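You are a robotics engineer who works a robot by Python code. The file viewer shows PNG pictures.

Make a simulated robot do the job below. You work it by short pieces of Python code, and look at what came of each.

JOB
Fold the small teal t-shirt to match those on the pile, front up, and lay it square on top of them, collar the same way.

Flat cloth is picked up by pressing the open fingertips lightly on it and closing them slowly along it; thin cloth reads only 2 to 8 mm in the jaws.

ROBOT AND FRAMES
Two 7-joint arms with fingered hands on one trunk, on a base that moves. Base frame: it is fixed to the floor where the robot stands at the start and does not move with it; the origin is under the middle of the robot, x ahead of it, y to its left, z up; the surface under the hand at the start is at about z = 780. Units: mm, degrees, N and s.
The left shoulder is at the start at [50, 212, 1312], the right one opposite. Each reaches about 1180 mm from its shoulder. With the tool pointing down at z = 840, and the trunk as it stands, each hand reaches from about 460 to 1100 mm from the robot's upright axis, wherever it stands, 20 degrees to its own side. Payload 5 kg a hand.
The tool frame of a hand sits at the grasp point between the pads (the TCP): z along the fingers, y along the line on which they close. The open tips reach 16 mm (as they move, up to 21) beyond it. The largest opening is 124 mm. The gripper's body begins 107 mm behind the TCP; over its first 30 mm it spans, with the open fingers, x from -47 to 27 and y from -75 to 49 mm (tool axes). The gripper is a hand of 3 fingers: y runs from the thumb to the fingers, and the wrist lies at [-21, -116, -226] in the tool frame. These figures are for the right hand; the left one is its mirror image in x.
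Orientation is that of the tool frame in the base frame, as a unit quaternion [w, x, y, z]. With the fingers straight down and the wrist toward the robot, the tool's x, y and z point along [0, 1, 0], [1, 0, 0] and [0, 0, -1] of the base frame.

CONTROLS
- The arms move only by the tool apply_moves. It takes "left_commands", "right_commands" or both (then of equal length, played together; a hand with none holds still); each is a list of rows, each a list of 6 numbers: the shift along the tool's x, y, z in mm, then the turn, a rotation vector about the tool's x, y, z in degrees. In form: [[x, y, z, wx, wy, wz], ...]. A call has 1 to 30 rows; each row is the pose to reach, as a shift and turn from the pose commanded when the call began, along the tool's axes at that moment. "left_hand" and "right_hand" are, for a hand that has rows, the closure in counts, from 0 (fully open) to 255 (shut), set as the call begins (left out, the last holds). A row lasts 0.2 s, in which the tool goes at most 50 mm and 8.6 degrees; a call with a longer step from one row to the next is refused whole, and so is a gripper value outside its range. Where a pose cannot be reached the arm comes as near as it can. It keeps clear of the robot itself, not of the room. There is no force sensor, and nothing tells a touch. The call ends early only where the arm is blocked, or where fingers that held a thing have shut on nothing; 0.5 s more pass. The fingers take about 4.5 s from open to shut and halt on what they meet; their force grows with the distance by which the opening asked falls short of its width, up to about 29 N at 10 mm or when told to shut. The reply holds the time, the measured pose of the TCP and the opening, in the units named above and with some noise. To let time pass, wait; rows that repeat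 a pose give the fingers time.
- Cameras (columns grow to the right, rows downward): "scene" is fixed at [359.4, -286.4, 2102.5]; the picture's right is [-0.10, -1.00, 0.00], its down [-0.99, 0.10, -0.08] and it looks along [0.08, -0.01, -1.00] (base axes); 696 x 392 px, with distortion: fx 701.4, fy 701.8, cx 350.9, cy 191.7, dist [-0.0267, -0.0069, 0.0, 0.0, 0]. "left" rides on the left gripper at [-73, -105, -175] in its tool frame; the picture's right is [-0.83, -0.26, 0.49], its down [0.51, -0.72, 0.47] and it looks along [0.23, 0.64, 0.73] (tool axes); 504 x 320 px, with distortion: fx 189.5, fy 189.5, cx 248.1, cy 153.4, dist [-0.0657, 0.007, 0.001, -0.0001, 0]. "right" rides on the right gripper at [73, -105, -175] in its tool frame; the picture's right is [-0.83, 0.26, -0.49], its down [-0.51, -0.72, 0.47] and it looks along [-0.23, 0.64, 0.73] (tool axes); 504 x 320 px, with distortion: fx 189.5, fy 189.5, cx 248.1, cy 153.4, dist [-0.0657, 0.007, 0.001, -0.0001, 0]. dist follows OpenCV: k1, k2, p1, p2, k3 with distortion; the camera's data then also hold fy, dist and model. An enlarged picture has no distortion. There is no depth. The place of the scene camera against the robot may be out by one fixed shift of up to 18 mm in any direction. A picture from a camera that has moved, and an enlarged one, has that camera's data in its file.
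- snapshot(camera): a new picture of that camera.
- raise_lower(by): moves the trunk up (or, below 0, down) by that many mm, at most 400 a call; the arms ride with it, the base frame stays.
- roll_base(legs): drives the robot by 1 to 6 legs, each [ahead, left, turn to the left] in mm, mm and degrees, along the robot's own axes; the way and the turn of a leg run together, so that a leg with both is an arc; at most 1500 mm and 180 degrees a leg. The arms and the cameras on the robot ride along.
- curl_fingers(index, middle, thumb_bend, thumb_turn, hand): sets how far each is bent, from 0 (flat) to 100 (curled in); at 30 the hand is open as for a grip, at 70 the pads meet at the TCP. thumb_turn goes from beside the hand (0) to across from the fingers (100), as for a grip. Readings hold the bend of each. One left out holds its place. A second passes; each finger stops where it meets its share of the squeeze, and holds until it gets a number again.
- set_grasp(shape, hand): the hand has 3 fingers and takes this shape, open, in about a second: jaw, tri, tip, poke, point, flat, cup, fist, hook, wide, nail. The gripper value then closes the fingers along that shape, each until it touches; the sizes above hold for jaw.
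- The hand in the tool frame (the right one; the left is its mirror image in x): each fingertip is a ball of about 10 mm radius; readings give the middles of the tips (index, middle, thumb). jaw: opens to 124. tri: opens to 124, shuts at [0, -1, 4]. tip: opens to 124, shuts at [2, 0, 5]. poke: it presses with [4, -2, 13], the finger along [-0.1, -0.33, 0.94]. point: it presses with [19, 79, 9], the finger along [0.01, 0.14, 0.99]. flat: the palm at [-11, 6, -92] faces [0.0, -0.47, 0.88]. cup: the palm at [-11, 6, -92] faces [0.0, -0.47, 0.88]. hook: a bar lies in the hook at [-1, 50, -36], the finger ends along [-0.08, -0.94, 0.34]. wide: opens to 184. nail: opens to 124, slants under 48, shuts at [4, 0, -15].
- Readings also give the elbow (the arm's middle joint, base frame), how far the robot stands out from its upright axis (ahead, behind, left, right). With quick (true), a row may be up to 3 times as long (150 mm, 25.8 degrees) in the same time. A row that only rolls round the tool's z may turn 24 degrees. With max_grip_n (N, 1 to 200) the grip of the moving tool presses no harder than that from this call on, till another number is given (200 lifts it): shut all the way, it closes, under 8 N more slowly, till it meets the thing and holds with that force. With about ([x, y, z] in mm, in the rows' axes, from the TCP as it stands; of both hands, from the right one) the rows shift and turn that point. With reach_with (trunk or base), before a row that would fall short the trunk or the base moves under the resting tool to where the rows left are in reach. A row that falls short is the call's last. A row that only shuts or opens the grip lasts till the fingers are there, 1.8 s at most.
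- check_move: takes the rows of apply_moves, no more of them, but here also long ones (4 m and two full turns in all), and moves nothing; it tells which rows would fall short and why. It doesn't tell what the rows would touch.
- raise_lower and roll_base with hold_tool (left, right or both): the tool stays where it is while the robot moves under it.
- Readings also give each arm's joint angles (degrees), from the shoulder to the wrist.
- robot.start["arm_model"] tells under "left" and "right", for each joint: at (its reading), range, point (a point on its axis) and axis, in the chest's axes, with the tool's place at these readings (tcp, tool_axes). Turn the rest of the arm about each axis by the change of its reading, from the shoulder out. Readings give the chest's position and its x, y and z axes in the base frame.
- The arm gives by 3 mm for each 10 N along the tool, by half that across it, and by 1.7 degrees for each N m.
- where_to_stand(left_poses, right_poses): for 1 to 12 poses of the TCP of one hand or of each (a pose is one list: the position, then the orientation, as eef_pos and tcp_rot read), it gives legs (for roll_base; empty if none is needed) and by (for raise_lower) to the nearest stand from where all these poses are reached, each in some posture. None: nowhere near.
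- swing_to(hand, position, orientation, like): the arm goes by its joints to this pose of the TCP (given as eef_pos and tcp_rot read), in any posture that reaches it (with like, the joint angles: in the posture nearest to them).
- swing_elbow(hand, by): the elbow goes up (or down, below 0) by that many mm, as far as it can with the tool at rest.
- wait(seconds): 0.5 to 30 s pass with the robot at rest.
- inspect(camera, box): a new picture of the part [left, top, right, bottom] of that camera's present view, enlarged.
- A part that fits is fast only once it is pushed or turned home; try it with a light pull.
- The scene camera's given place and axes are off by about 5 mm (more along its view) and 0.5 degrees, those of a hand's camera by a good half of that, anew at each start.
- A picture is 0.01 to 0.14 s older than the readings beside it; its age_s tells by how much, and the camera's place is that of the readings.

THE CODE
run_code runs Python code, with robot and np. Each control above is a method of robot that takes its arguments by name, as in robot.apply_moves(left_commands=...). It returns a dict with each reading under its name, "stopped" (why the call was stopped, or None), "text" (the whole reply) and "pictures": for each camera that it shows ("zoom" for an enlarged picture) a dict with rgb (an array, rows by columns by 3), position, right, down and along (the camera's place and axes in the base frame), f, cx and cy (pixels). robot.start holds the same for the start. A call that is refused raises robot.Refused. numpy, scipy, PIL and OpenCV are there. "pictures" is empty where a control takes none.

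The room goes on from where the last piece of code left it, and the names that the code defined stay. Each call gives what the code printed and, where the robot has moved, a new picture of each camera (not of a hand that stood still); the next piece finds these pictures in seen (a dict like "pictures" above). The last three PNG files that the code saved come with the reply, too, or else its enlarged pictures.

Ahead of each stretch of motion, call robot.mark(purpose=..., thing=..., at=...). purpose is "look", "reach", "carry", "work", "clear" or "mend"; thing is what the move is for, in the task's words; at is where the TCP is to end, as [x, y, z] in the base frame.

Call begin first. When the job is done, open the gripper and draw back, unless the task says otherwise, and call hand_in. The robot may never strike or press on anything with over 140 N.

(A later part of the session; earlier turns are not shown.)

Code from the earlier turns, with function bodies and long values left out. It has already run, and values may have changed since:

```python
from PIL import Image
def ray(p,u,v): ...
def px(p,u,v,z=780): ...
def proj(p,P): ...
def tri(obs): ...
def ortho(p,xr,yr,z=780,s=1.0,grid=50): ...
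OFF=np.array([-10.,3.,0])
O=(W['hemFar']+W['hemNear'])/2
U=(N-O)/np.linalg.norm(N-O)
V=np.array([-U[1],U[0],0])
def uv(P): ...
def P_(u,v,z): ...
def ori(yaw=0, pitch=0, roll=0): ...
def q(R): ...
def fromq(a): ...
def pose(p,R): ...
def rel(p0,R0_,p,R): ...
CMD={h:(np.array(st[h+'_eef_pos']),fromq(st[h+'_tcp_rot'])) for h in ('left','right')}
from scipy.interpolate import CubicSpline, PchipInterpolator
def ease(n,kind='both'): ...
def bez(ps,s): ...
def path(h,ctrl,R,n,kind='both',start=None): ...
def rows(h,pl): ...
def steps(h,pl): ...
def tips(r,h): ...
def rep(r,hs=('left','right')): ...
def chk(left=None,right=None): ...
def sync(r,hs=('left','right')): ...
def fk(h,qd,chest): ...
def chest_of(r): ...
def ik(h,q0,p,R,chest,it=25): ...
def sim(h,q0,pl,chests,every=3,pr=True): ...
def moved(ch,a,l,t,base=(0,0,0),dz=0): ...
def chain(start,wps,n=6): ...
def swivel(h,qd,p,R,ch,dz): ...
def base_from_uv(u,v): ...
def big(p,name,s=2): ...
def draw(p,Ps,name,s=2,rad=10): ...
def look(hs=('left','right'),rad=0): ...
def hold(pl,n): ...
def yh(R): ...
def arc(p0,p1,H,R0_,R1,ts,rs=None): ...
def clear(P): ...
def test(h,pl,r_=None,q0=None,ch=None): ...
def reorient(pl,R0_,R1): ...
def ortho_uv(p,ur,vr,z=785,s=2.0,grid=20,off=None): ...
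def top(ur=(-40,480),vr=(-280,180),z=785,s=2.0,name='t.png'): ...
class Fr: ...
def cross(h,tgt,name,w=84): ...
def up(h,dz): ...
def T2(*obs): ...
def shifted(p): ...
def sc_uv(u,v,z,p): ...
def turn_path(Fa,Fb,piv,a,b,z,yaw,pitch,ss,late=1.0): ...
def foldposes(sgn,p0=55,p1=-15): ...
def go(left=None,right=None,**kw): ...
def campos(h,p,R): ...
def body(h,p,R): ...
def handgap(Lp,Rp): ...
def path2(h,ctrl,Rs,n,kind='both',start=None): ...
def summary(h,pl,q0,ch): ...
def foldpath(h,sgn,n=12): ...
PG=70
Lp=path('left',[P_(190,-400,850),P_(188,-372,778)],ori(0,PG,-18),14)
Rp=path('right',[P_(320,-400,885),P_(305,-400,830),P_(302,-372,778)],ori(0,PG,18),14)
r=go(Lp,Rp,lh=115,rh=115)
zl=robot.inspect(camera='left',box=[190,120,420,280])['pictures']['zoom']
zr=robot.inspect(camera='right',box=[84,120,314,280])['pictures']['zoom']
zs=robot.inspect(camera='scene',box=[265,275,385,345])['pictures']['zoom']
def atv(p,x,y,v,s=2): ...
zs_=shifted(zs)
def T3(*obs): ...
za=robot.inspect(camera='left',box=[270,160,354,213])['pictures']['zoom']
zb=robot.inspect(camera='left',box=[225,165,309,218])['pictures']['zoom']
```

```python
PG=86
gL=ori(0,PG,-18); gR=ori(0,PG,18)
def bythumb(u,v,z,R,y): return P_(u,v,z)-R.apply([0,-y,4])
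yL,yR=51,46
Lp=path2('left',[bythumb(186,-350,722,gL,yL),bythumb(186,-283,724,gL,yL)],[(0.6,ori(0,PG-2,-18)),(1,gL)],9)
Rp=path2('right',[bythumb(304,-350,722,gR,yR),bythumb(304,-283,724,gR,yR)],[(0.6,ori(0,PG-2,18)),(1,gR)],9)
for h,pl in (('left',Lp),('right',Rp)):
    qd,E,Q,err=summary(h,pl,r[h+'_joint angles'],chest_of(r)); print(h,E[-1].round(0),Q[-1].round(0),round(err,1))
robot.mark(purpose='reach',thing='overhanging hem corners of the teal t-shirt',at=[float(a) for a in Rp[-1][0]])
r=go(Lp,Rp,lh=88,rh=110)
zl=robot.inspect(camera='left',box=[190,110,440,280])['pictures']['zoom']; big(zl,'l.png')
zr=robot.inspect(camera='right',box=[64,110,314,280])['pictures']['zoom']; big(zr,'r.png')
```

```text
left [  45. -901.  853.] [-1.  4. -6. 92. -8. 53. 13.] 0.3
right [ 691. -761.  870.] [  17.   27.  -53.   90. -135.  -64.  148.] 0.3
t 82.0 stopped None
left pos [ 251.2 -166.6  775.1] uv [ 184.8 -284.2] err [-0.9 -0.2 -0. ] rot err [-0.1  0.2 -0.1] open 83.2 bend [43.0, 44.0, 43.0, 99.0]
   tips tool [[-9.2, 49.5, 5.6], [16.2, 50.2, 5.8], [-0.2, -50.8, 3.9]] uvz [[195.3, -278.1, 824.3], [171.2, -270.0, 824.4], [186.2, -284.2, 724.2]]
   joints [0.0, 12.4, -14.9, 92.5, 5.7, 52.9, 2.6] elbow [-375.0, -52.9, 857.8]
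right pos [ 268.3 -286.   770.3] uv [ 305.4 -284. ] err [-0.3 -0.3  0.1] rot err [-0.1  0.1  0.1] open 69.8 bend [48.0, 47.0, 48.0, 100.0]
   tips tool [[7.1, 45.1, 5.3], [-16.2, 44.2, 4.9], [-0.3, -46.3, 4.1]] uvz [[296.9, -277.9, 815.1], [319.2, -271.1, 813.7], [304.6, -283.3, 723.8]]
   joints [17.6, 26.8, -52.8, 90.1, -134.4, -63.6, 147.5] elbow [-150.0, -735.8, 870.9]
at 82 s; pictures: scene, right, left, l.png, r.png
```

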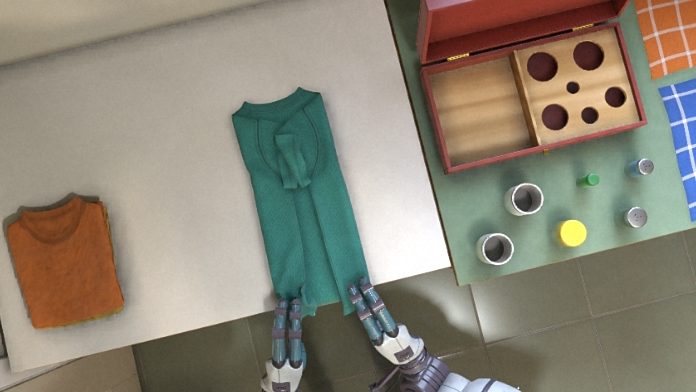

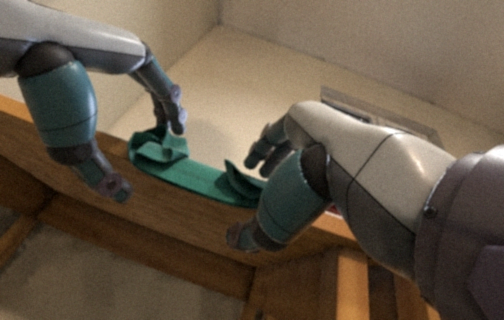

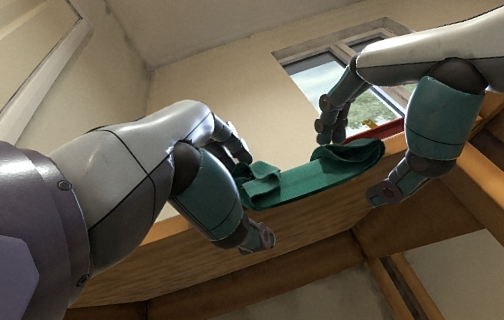

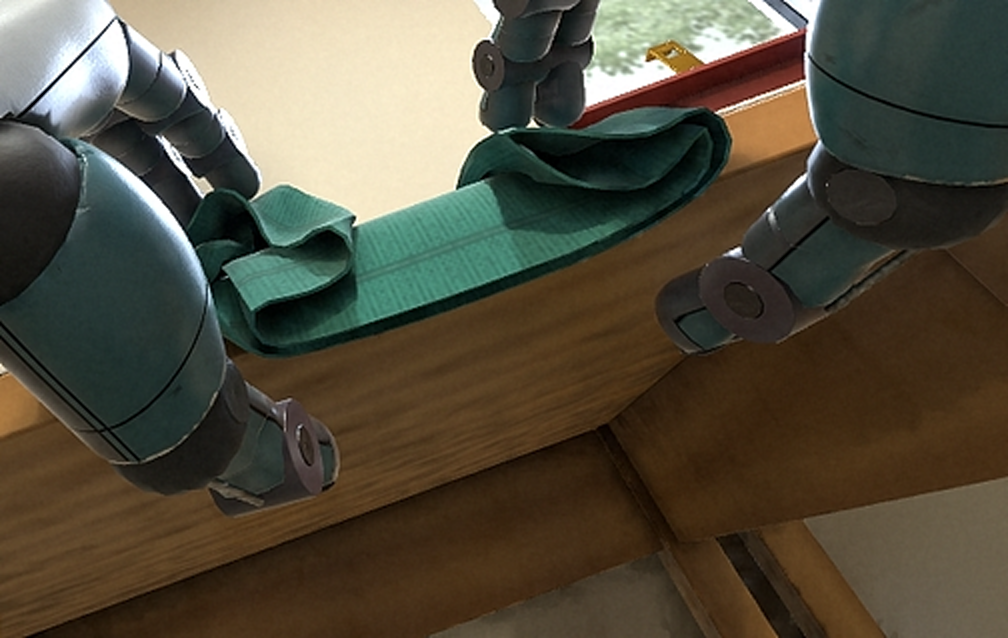

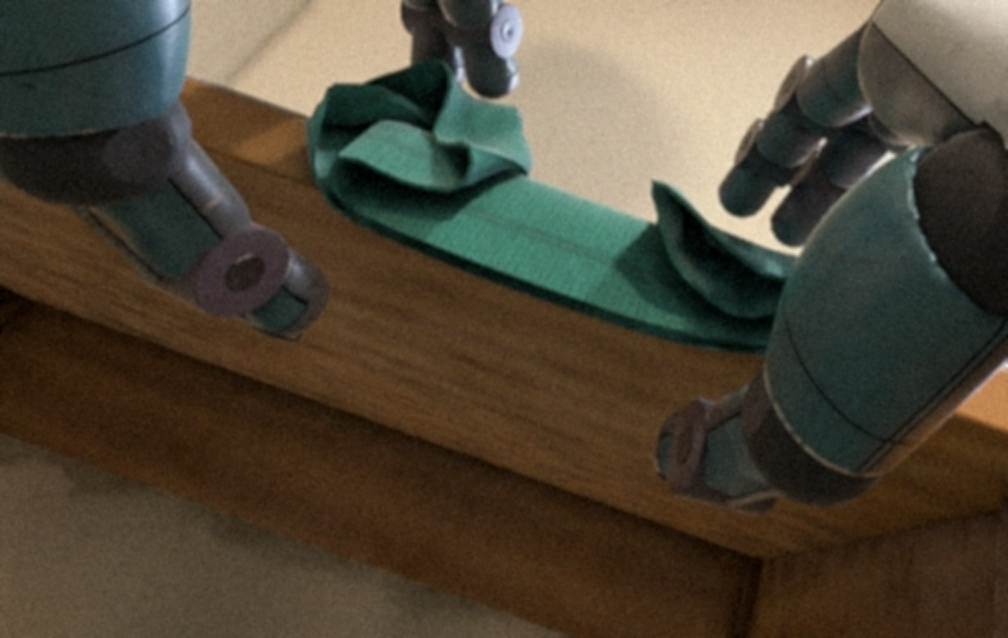

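```python
def spl(wps,n,kind='both'):
    w=np.array(wps,float); d=np.r_[0,np.cumsum(np.linalg.norm(np.diff(w,axis=0),axis=1))]; cs=CubicSpline(d/d[-1],w,bc_type='natural')
    return [cs(s) for s in ease(n,kind)]
w=spl([(-283,724),(-286,737),(-294,748),(-299,759),(-300,770)],8)
Lp=[(bythumb(186,v,z,gL,yL),gL) for v,z in w]; Rp=[(bythumb(304,v,z,gR,yR),gR) for v,z in w]
r=go(Lp,Rp)
zl=robot.inspect(camera='left',box=[190,110,440,280])['pictures']['zoom']; big(zl,'l.png')
zr=robot.inspect(camera='right',box=[64,110,314,280])['pictures']['zoom']; big(zr,'r.png')
zs=robot.inspect(camera='scene',box=[265,275,385,345])['pictures']['zoom']; Image.fromarray(ortho_uv(zs,(140,350),(-370,-240),780,5,10,OFF)).save('t.png')
```

```text
t 84.5 stopped None
left pos [ 234.5 -168.7  821.1] uv [ 184.6 -301. ] err [-0.8  0.1 -0. ] rot err [-0.1  0.2 -0.1] open 83.2 bend [43.0, 44.0, 43.0, 99.0]
   tips tool [[-9.2, 49.5, 5.6], [16.2, 50.2, 5.8], [-0.2, -50.8, 3.9]] uvz [[195.0, -294.9, 870.3], [170.9, -286.8, 870.4], [186.0, -301.1, 770.2]]
   joints [-3.9, 13.2, -14.0, 101.2, 6.1, 47.9, 1.9] elbow [-405.0, -50.1, 868.9]
right pos [ 250.9 -288.1  816.1] uv [ 305.1 -301.5] err [-0.9  0.  -0.1] rot err [ 0.2 -0.2  0.1] open 69.8 bend [48.0, 47.0, 48.0, 100.0]
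   tips tool [[7.1, 45.1, 5.3], [-16.2, 44.2, 4.9], [-0.3, -46.3, 4.1]] uvz [[296.8, -295.7, 860.9], [319.1, -288.9, 859.5], [304.0, -300.6, 769.6]]
   joints [14.7, 29.0, -51.2, 98.5, -133.3, -60.2, 143.6] elbow [-167.8, -755.9, 879.1]
at 85 s; pictures: scene, right, left, l.png, r.png, t.png
```

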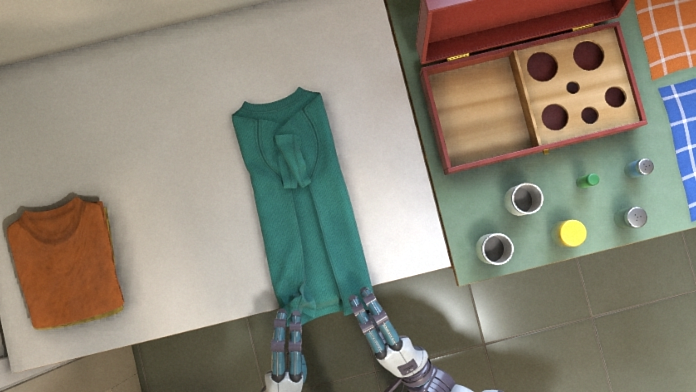

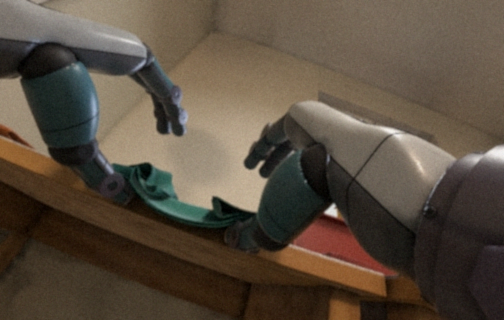

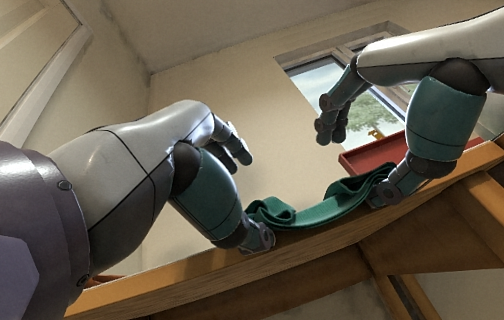

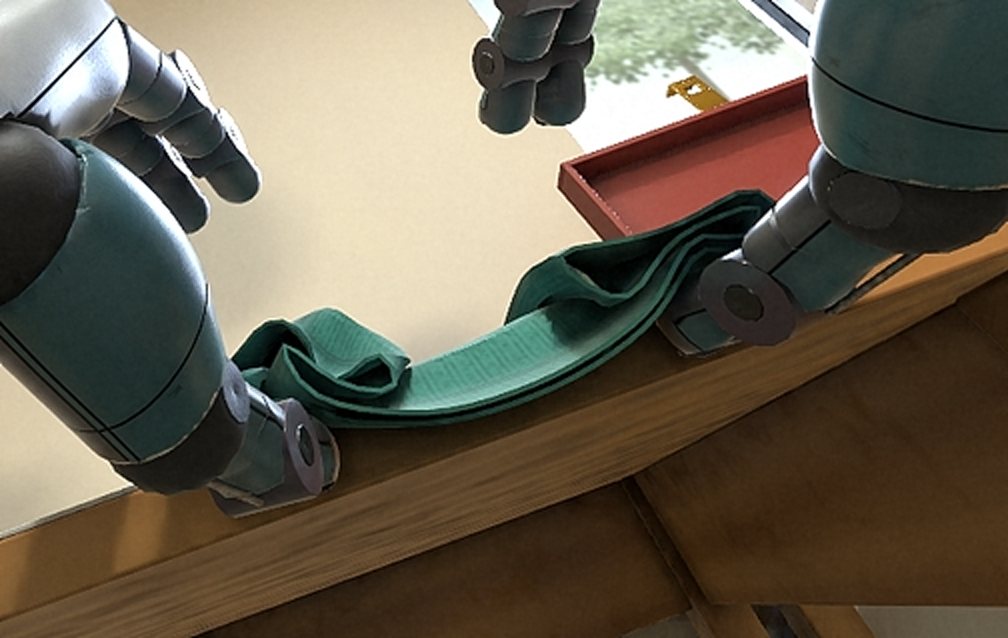

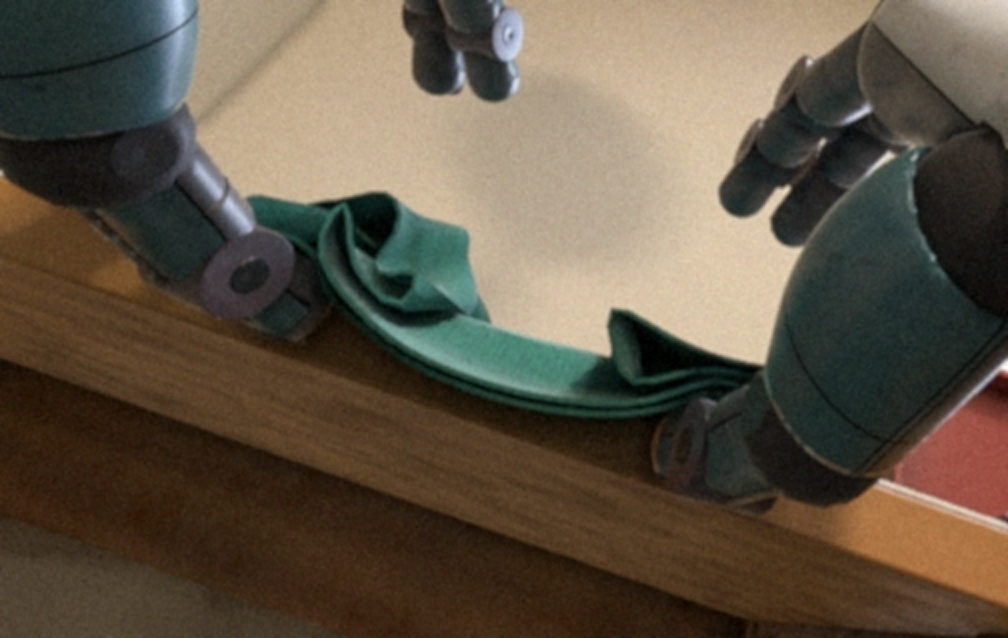

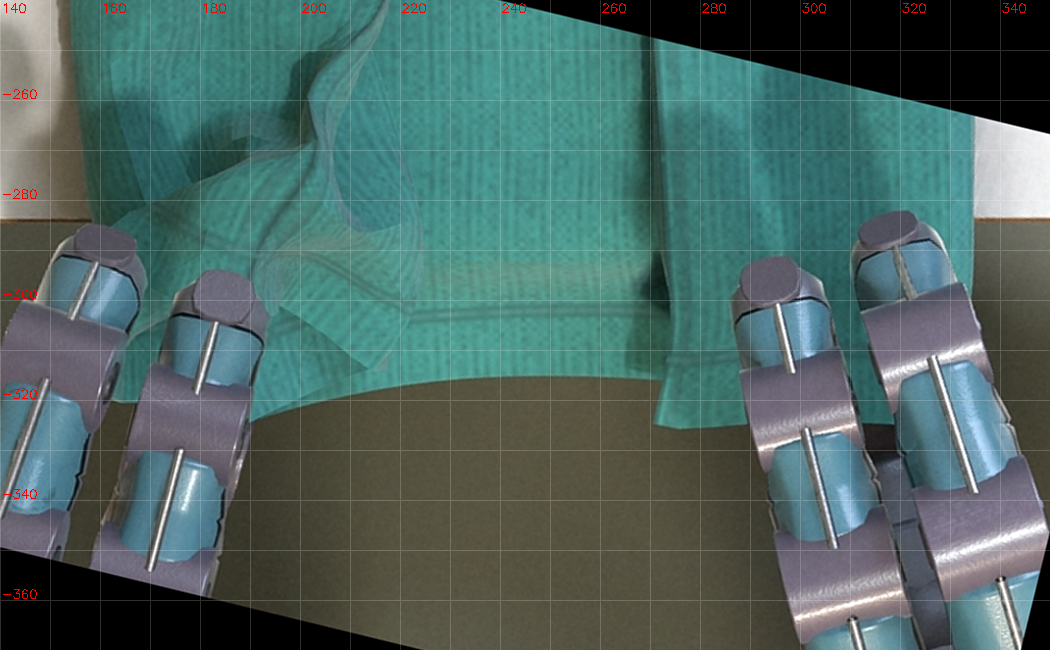

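```python
pL=CMD['left'][0].copy(); pL[2]=795; pR=CMD['right'][0].copy(); pR[2]=795
r=go(hold(path('left',[pL],gL,9,'lin'),2),hold(path('right',[pR],gR,8,'lin'),3),lh=255,rh=255)
zl=robot.inspect(camera='left',box=[190,110,440,280])['pictures']['zoom']; big(zl,'l.png')
zr=robot.inspect(camera='right',box=[64,110,314,280])['pictures']['zoom']; big(zr,'r.png')
T=top(ur=(100,400),vr=(-360,140),s=2)
```

```text
t 87.2 stopped None
left pos [ 235.1 -168.5  795.7] uv [ 184.4 -300.4] err [-0.2  0.3  0.7] rot err [-0.1  0.2 -0.1] open 10.1 bend [67.0, 67.0, 64.0, 100.0]
   tips tool [[-8.1, 11.4, 5.7], [14.7, 13.9, 4.9], [0.3, -20.6, 3.7]] uvz [[193.9, -296.7, 806.9], [172.0, -290.2, 808.9], [185.3, -298.3, 774.9]]
   joints [-2.8, 12.9, -14.4, 97.0, 5.8, 51.0, 2.2] elbow [-395.9, -52.1, 865.9]
right pos [ 251.  -288.4  795.8] uv [ 305.4 -301.4] err [-0.8 -0.3  0.8] rot err [ 0.2 -0.1  0. ] open 4.0 bend [68.0, 70.0, 67.0, 100.0]
   tips tool [[8.1, 12.4, 4.4], [-16.7, 7.8, 5.7], [-0.9, -15.1, 3.5]] uvz [[296.4, -298.9, 808.1], [319.5, -290.3, 802.8], [305.1, -298.9, 780.5]]
   joints [15.4, 28.3, -52.2, 95.1, -134.1, -62.4, 145.2] elbow [-163.7, -749.9, 876.0]
at 88 s; pictures: scene, right, left, l.png, r.png, t.png
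```

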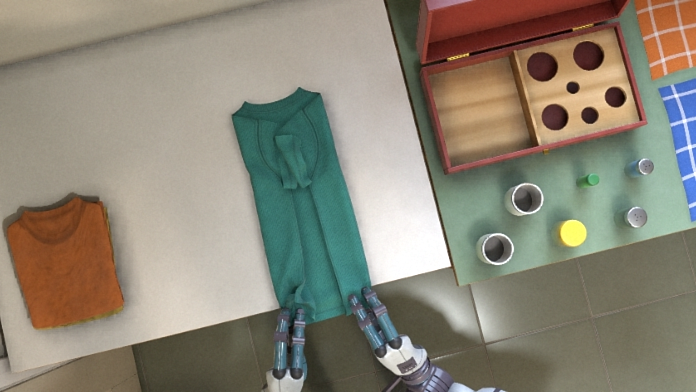

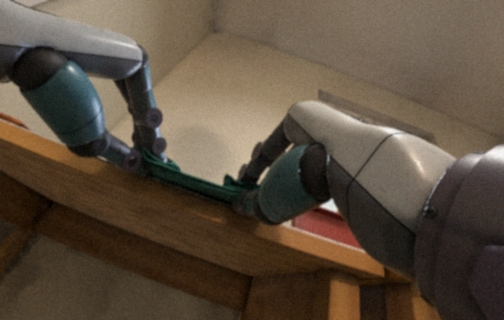

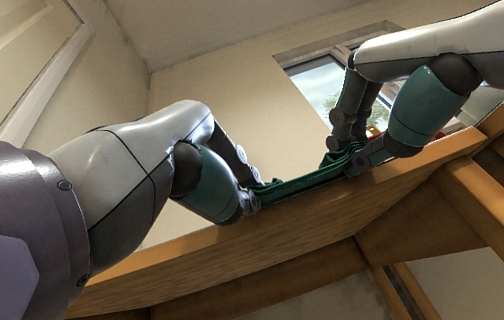

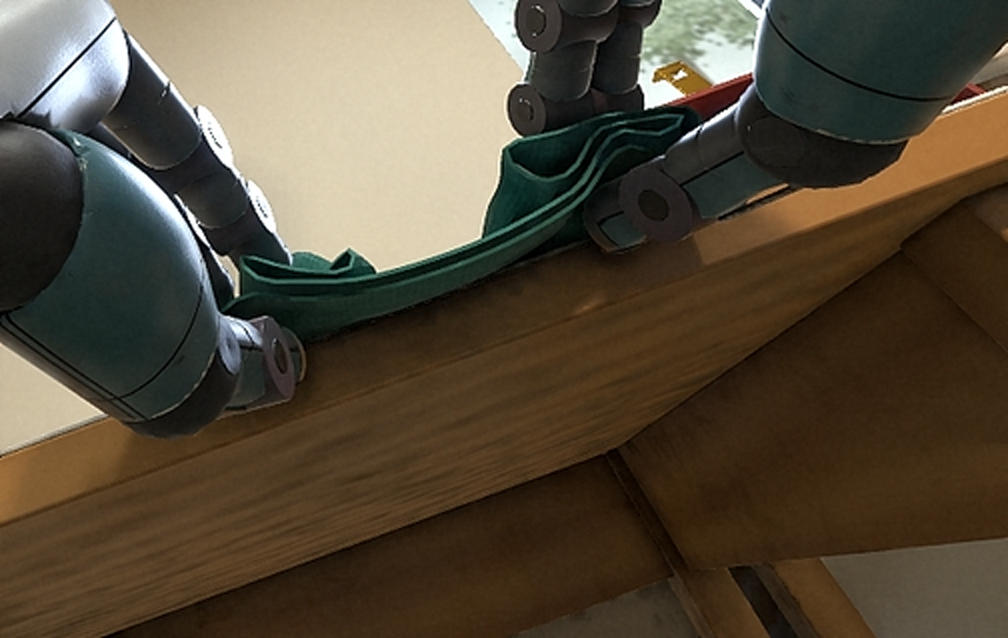

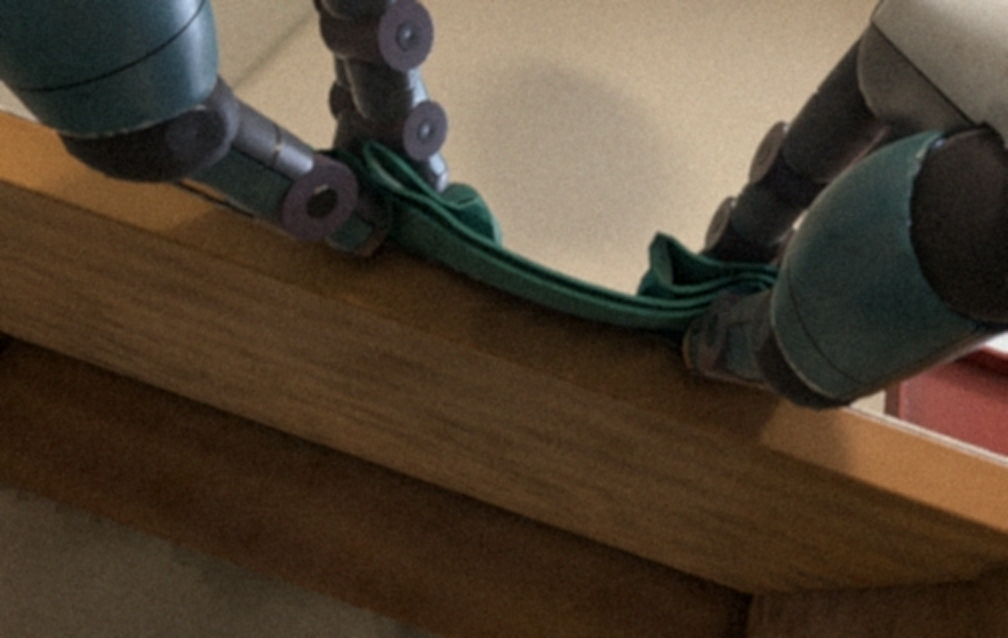

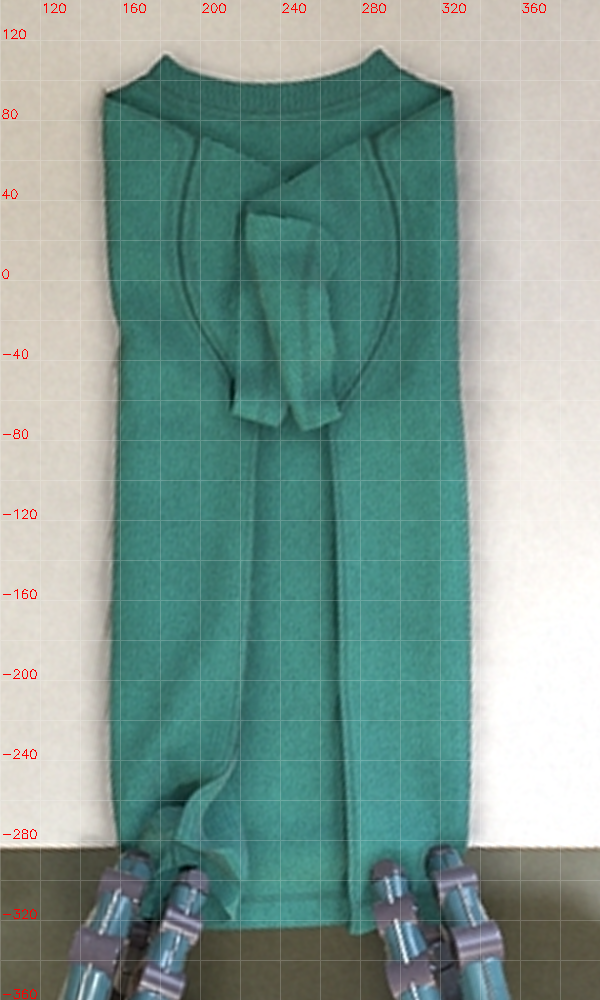

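```python
def foldarc(h,sgn,n=28,pend=-33,vend=66,zend=817,H=138,du=-5):
    p0=CMD[h][0]; u0,v0=uv(p0); out=[]
    pit=PchipInterpolator([0,0.1,0.28,0.5,0.75,1],[PG,62,26,2,-16,pend])
    for t in ease(n):
        k=0.6*t+0.4*(1-np.cos(np.pi*t))/2
        out.append((P_(u0+du*k,v0+(vend-v0)*k,p0[2]+(zend-p0[2])*k+H*np.sin(np.pi*t)),ori(0,float(pit(t)),sgn*18)))
    return out
fL=foldarc('left',-1); fR=foldarc('right',1)
for h,pl in (('left',fL),('right',fR)):
    test(h,pl); sim(h,r[h+'_joint angles'],pl,chest_of(r),4)
chk(fL,fR); print(handgap(fL,fR)); print([(round(uv(p)[1]),round(p[2])) for p,_ in fL])
```

```text
left clear jars/wall/pile+table [416. 283. 162.] at [18  2 19] elbow 43.0 132.0 j6 -98.0 j7 2.0 19.0 err 0.3 end [ 72.   1.  -5.  43.  19. -89.  14.]
left 4 [ -7.  13. -12. 114.  10.  20.   3.] elbow uvz [ -23. -938.] 877.0 wrist [  94. -518.] 803.0 e0.000
left 8 [  3.   7.  -6. 131.  13. -38.   8.] elbow uvz [  24. -866.] 846.0 wrist [  94. -451.] 986.0 e0.000
left 12 [ 28.   5.  -5. 125.  15. -82.  16.] elbow uvz [  41. -660.] 844.0 wrist [  93. -315.] 1116.0 e0.000
left 16 [ 45.   4.  -4. 106.  18. -97.  19.] elbow uvz [  50. -523.] 897.0 wrist [  92. -168.] 1158.0 e0.000
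left 20 [ 57.   3.  -5.  83.  19. -97.  18.] elbow uvz [  58. -447.] 951.0 wrist [ 91. -45.] 1135.0 e0.000
left 24 [ 66.   2.  -5.  59.  19. -94.  16.] elbow uvz [  66. -393.] 1005.0 wrist [90. 42.] 1087.0 e0.000
left 28 [ 72.   1.  -5.  43.  19. -89.  14.] elbow uvz [  72. -361.] 1049.0 wrist [90. 82.] 1054.0 e0.001
right clear jars/wall/pile+table [124. 708. 174.] at [20 27  4] elbow 39.0 129.0 j6 -86.0 j7 28.0 143.0 err 0.1 end [ 78.   4. -37.  39.  45. -80.  28.]
right 4 [   8.   28.  -42.  112. -112.  -37.  128.] elbow uvz [ 704. -826.] 881.0 wrist [ 395. -518.] 803.0 e0.000
right 8 [ 21.  30. -41. 129. -26. -49.  65.] elbow uvz [ 725. -730.] 888.0 wrist [ 394. -452.] 986.0 e0.000
right 12 [ 44.  28. -39. 123.  14. -76.  56.] elbow uvz [ 708. -563.] 927.0 wrist [ 393. -315.] 1116.0 e0.000
right 16 [ 57.  22. -37. 104.  31. -85.  50.] elbow uvz [ 661. -467.] 970.0 wrist [ 392. -169.] 1158.0 e0.000
right 20 [ 66.  15. -37.  80.  39. -86.  43.] elbow uvz [ 610. -409.] 1008.0 wrist [391. -45.] 1135.0 e0.000
right 24 [ 73.   9. -37.  57.  43. -83.  35.] elbow uvz [ 556. -367.] 1048.0 wrist [390.  42.] 1087.0 e0.000
right 28 [ 78.   4. -37.  39.  45. -80.  28.] elbow uvz [ 514. -342.] 1084.0 wrist [390.  82.] 1054.0 e0.000
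L steps (np.float64(22.6), np.float64(8.3))
R steps (np.float64(22.6), np.float64(8.3))
every row is in reach
90
[(-298, 800), (-294, 808), (-288, 818), (-281, 829), (-272, 843), (-262, 857), (-249, 872), (-235, 887), (-219, 901), (-201, 915), (-181, 926), (-161, 935), (-139, 941), (-117, 944), (-95, 944), (-74, 940), (-53, 934), (-33, 925), (-15, 914), (1, 901), (15, 888), (28, 874), (38, 861), (47, 849), (54, 838), (59, 829), (63, 822), (66, 817)]
at 89 s; pictures: scene
```

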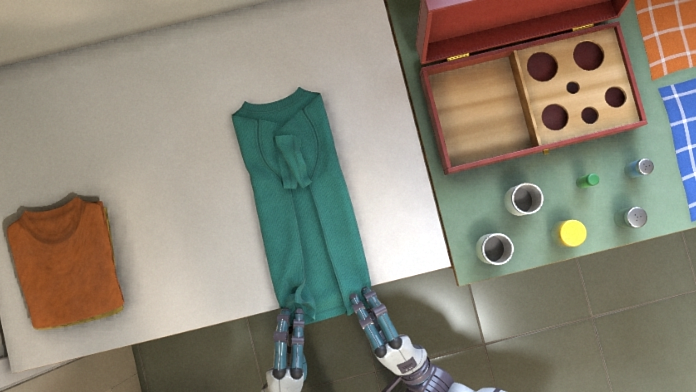

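```python
for pl in (fL,fR):
    for i,dv in enumerate((2,4,4,3,1)): pl[i]=(pl[i][0]-dv*V,pl[i][1])
robot.mark(purpose='work',thing='fold the teal t-shirt in half, hem onto the shoulders',at=[float(a) for a in fR[-1][0]])
r=go(fL[:22],fR[:22])
zl=robot.inspect(camera='left',box=[150,80,480,320])['pictures']['zoom']; big(zl,'l.png')
zr=robot.inspect(camera='right',box=[24,80,354,320])['pictures']['zoom']; big(zr,'r.png')
T=top(ur=(100,400),vr=(-200,160),s=2.5)
```

```text
t 94.5 stopped None
left pos [ 559.6 -118.   874.5] uv [179.9  28. ] err [0.4 0.4 0.2] rot err [ 0.2 -0.3 -0.1] open 0.0 bend [70.0, 71.0, 70.0, 100.0]
   tips tool [[-9.3, 4.5, 4.0], [17.4, 5.3, 5.2], [2.9, -10.9, 3.4]] uvz [[190.0, 31.8, 871.9], [164.9, 28.8, 863.0], [178.2, 16.4, 875.0]]
   joints [63.4, 12.2, -19.8, 70.8, 33.4, -91.0, 26.1] elbow [97.1, 7.0, 995.0]
right pos [ 575.8 -237.5  874. ] uv [300.5  27.3] err [-0.3  0.2 -0.3] rot err [ 0.2 -0.2  0.2] open 0.0 bend [69.0, 72.0, 70.0, 100.0]
   tips tool [[6.8, 7.8, 5.7], [-16.9, 1.1, 3.4], [0.4, -10.8, 3.9]] uvz [[292.2, 33.1, 867.9], [315.5, 25.0, 865.7], [299.0, 16.0, 875.0]]
   joints [68.4, 10.9, -34.8, 68.3, 39.5, -85.6, 37.1] elbow [201.0, -567.8, 1021.2]
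at 95 s; pictures: scene, right, left, l.png, r.png, t.png
```

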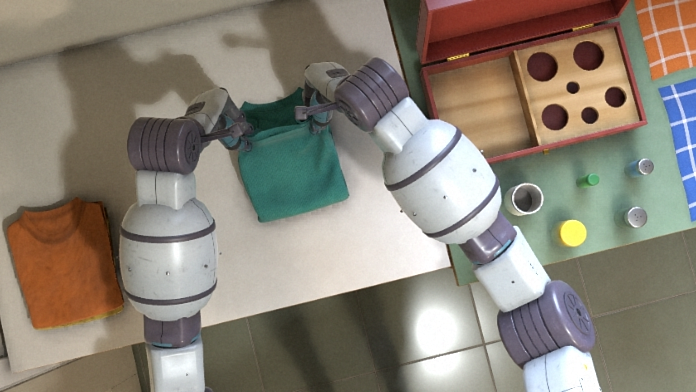

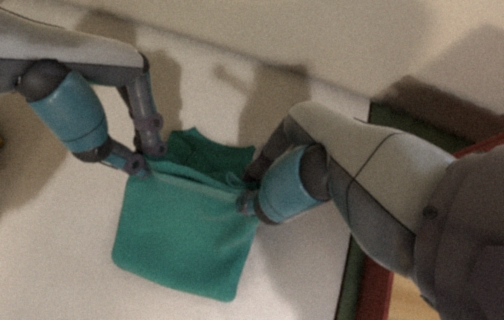

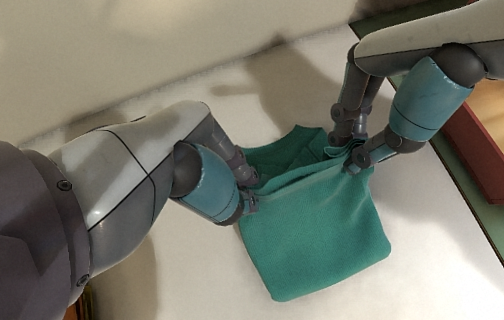

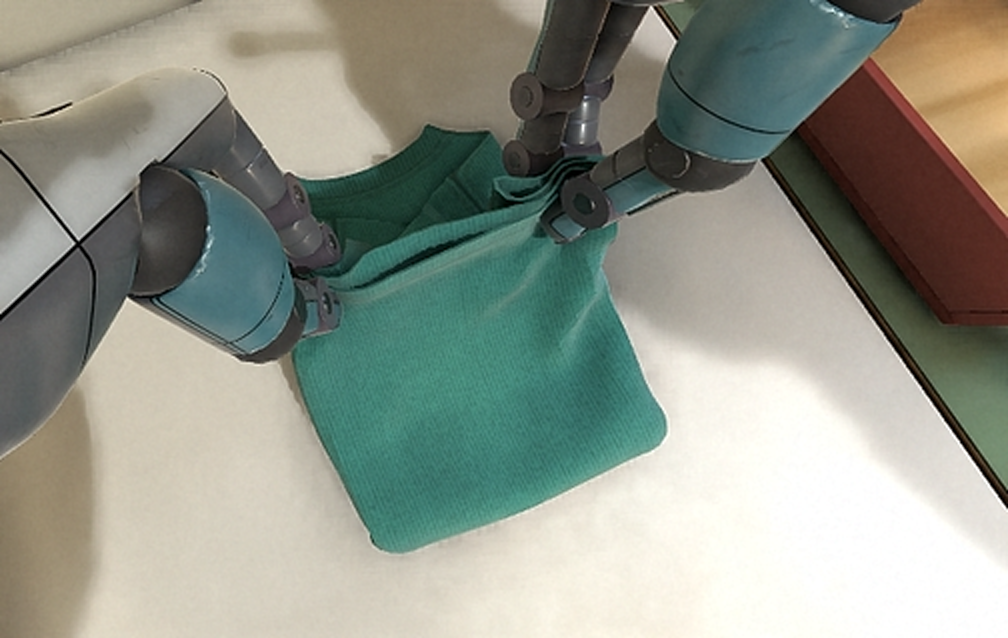

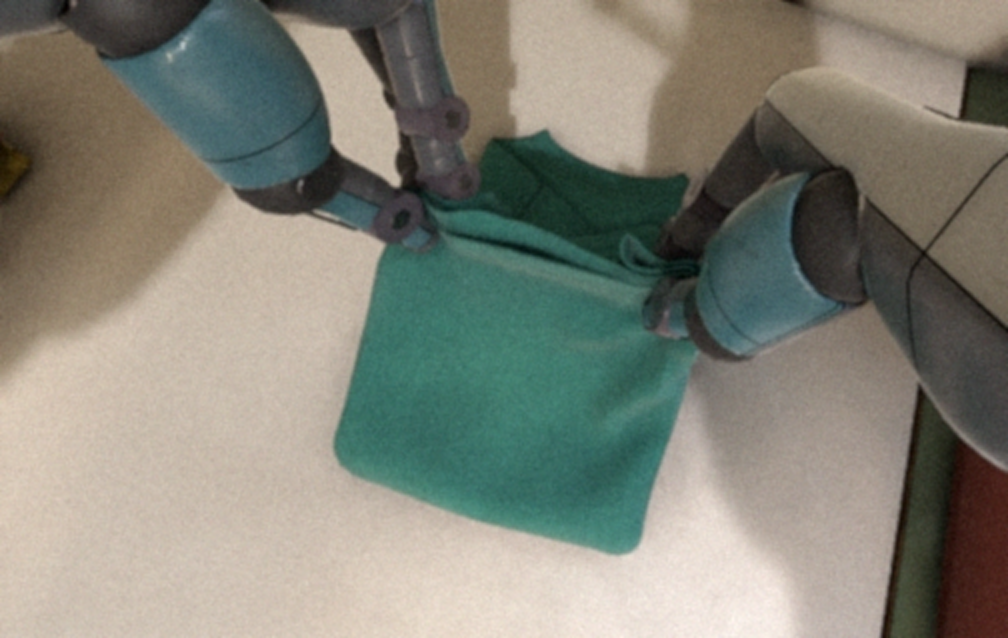

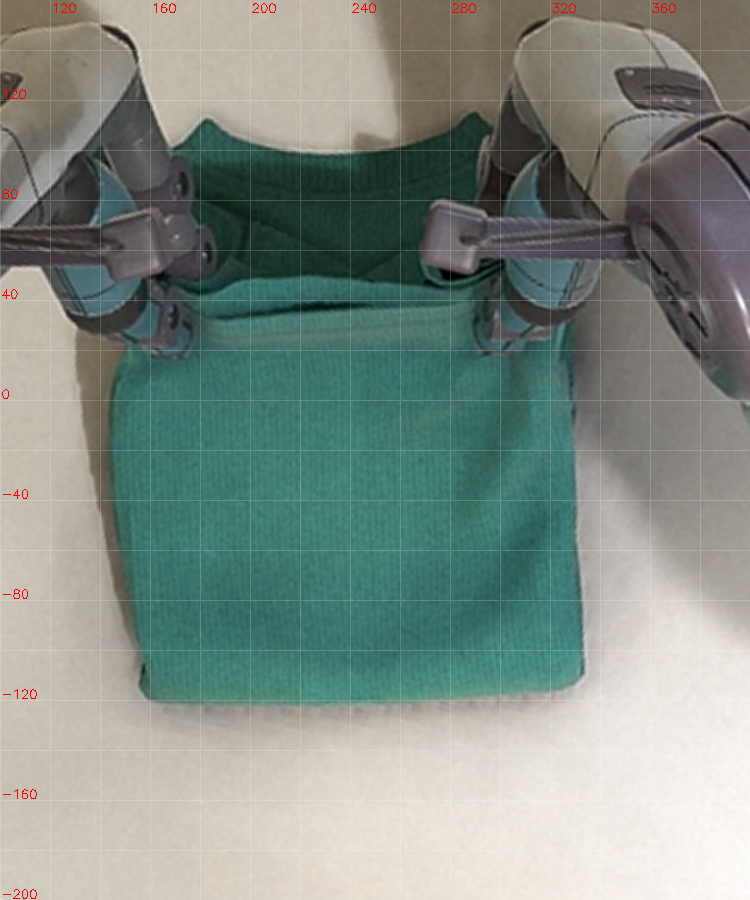

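```python
r=go(fL[22:],fR[22:])
zl=robot.inspect(camera='left',box=[150,80,480,320])['pictures']['zoom']; big(zl,'l.png')
zr=robot.inspect(camera='right',box=[24,80,354,320])['pictures']['zoom']; big(zr,'r.png')
T=top(ur=(100,400),vr=(-200,160),s=2.5,z=792)
```

```text
t 96.8 stopped None
left pos [ 597.3 -111.8  817.2] uv [179.   66.2] err [0.1 0.7 0.2] rot err [-0.   0.1  0.2] open 0.0 bend [70.0, 71.0, 70.0, 100.0]
   tips tool [[-9.3, 4.5, 4.0], [17.4, 5.3, 5.2], [2.9, -10.9, 3.4]] uvz [[189.1, 69.5, 814.0], [164.1, 64.9, 805.7], [177.4, 54.8, 819.7]]
   joints [73.7, 7.2, -20.9, 42.5, 34.3, -86.4, 19.3] elbow [158.0, -27.9, 1059.1]
right pos [ 613.4 -231.3  817.3] uv [299.6  65.4] err [-0.7  0.5  0.3] rot err [ 0.3 -0.3  0.2] open 0.0 bend [69.0, 72.0, 70.0, 100.0]
   tips tool [[6.8, 7.8, 5.7], [-16.9, 1.1, 3.4], [0.4, -10.8, 3.9]] uvz [[291.3, 70.1, 810.3], [314.6, 61.8, 809.5], [298.1, 54.4, 820.1]]
   joints [77.1, 3.1, -34.4, 39.4, 42.2, -81.1, 27.5] elbow [235.8, -498.0, 1079.0]
at 98 s; pictures: scene, right, left, l.png, r.png, t.png
```

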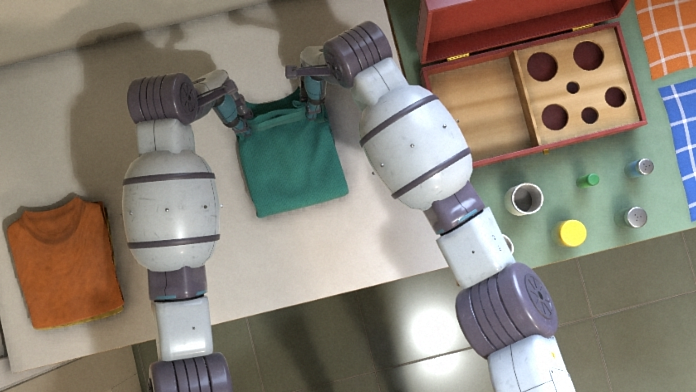

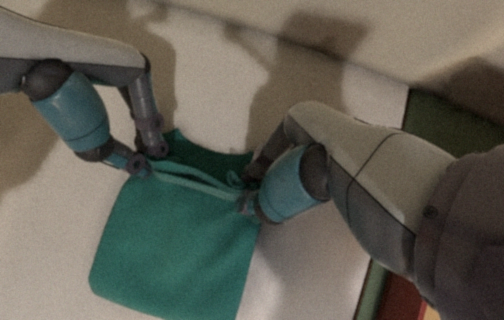

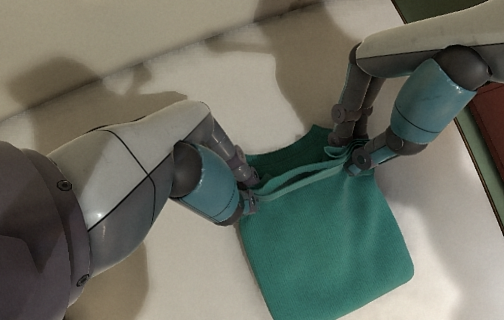

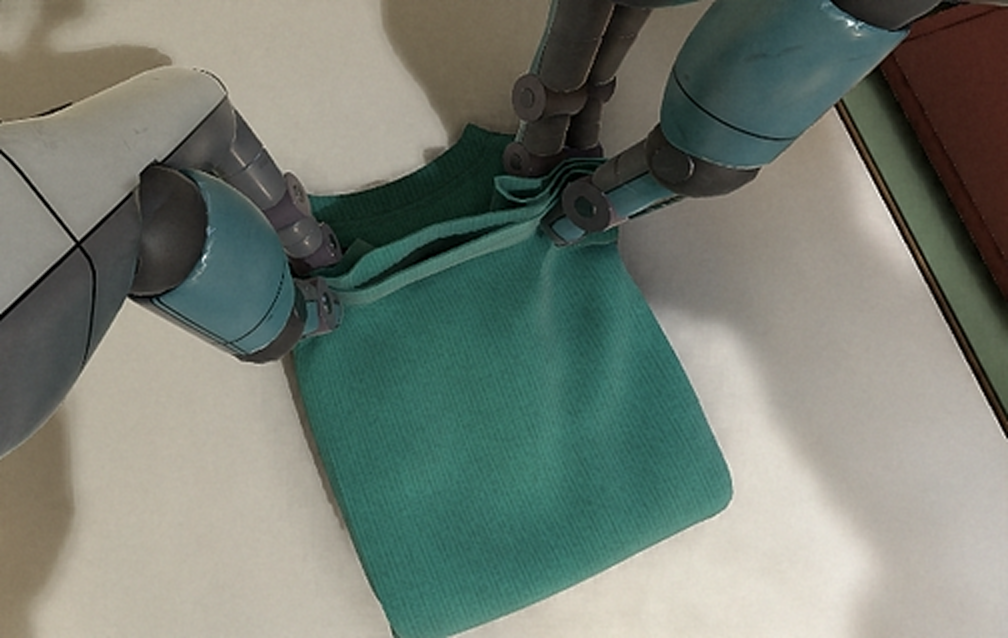

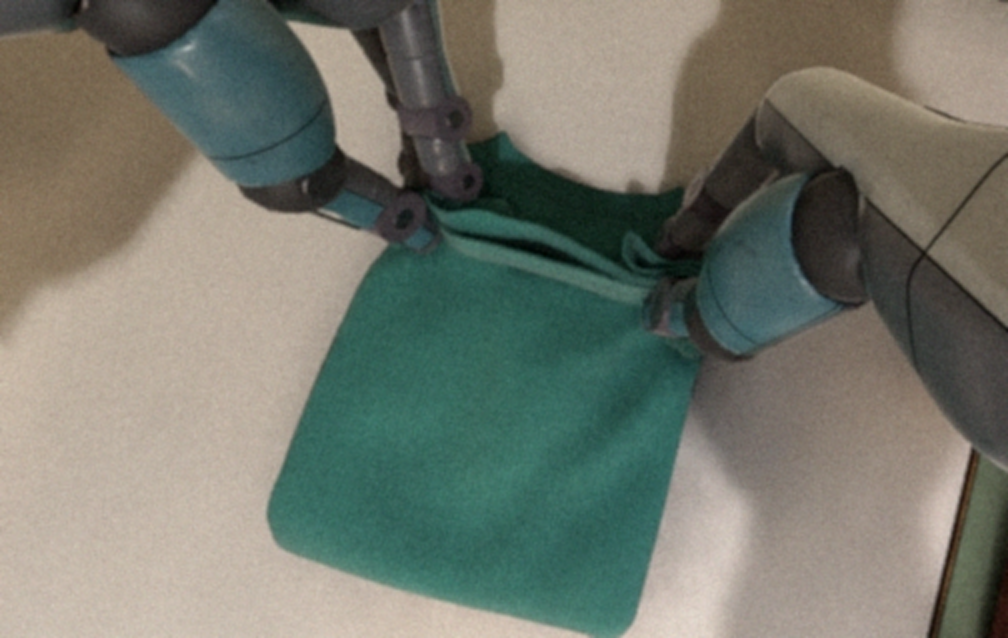

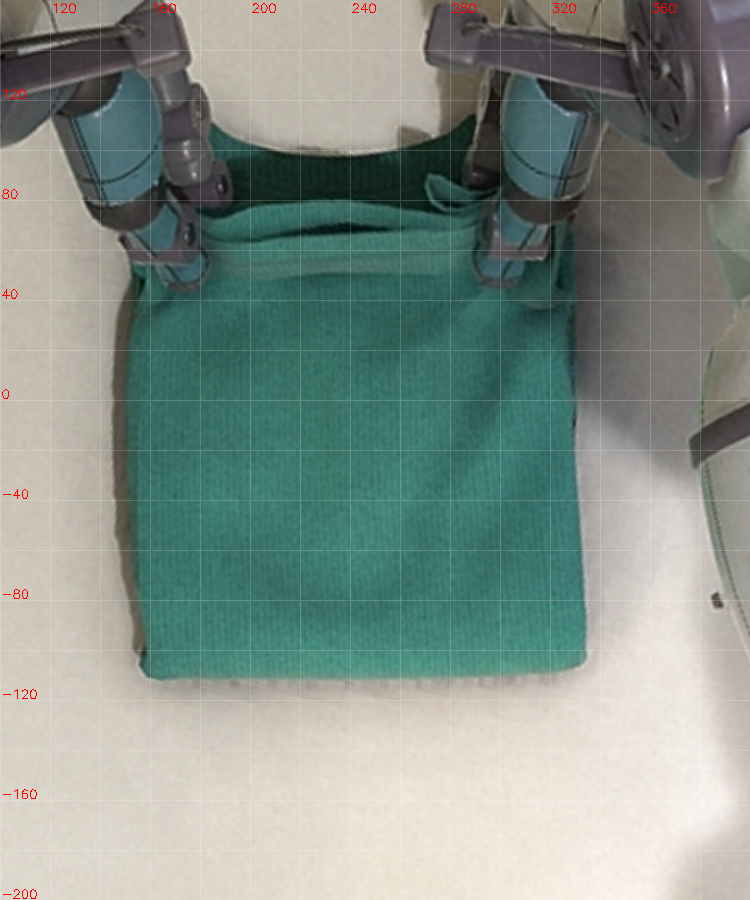

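```python
def sh(h,du,dv,dz): return CMD[h][0]+du*U+dv*V+np.array([0,0,dz])
Lr=path('left',[sh('left',0,12,12)],ori(0,-28,-18),5,'lin'); Rr=path('right',[sh('right',0,12,10)],ori(0,-28,18),5,'lin')
Lr+=path('left',[sh('left',0,24,22),sh('left',0,26,45)],ori(0,-8,-18),5,'out',start=Lr[-1]); Rr+=path('right',[sh('right',0,24,20),sh('right',0,26,45)],ori(0,-8,18),5,'out',start=Rr[-1])
robot.mark(purpose='clear',thing='hem of the teal t-shirt',at=[float(a) for a in Rr[-1][0]])
r=go(Lr,Rr,lh=170,rh=170)
zl=robot.inspect(camera='left',box=[200,130,440,300])['pictures']['zoom']; big(zl,'l.png')
zr=robot.inspect(camera='right',box=[64,130,304,300])['pictures']['zoom']; big(zr,'r.png')
T=top(ur=(100,400),vr=(-160,160),s=2.5,z=792)
```

```text
t 101.2 stopped None
left pos [ 622.6 -108.6  862.6] uv [179.4  91.7] err [-0.4  0.3  0.6] rot err [ 0.1 -0.1 -0. ] open 41.8 bend [56.0, 57.0, 56.0, 100.0]
   tips tool [[-9.8, 29.8, 5.4], [15.4, 30.1, 5.3], [0.5, -32.2, 4.1]] uvz [[190.4, 120.9, 856.4], [166.4, 120.2, 848.8], [180.2, 59.2, 863.0]]
   joints [62.7, 11.8, -19.8, 68.6, 29.6, -74.1, 21.7] elbow [94.0, 3.1, 989.0]
right pos [ 638.9 -228.4  862.8] uv [300.3  91.1] err [-0.9 -0.2  0.8] rot err [ 0.2 -0.1  0.2] open 41.4 bend [56.0, 57.0, 57.0, 100.0]
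   tips tool [[8.8, 31.0, 5.2], [-14.8, 30.7, 4.6], [-0.1, -31.9, 4.7]] uvz [[290.2, 121.4, 856.4], [312.8, 120.3, 849.7], [299.1, 58.8, 862.7]]
   joints [68.2, 11.1, -36.5, 66.2, 33.8, -69.1, 34.6] elbow [199.1, -569.0, 1018.0]
at 101 s; pictures: scene, right, left, l.png, r.png, t.png
```

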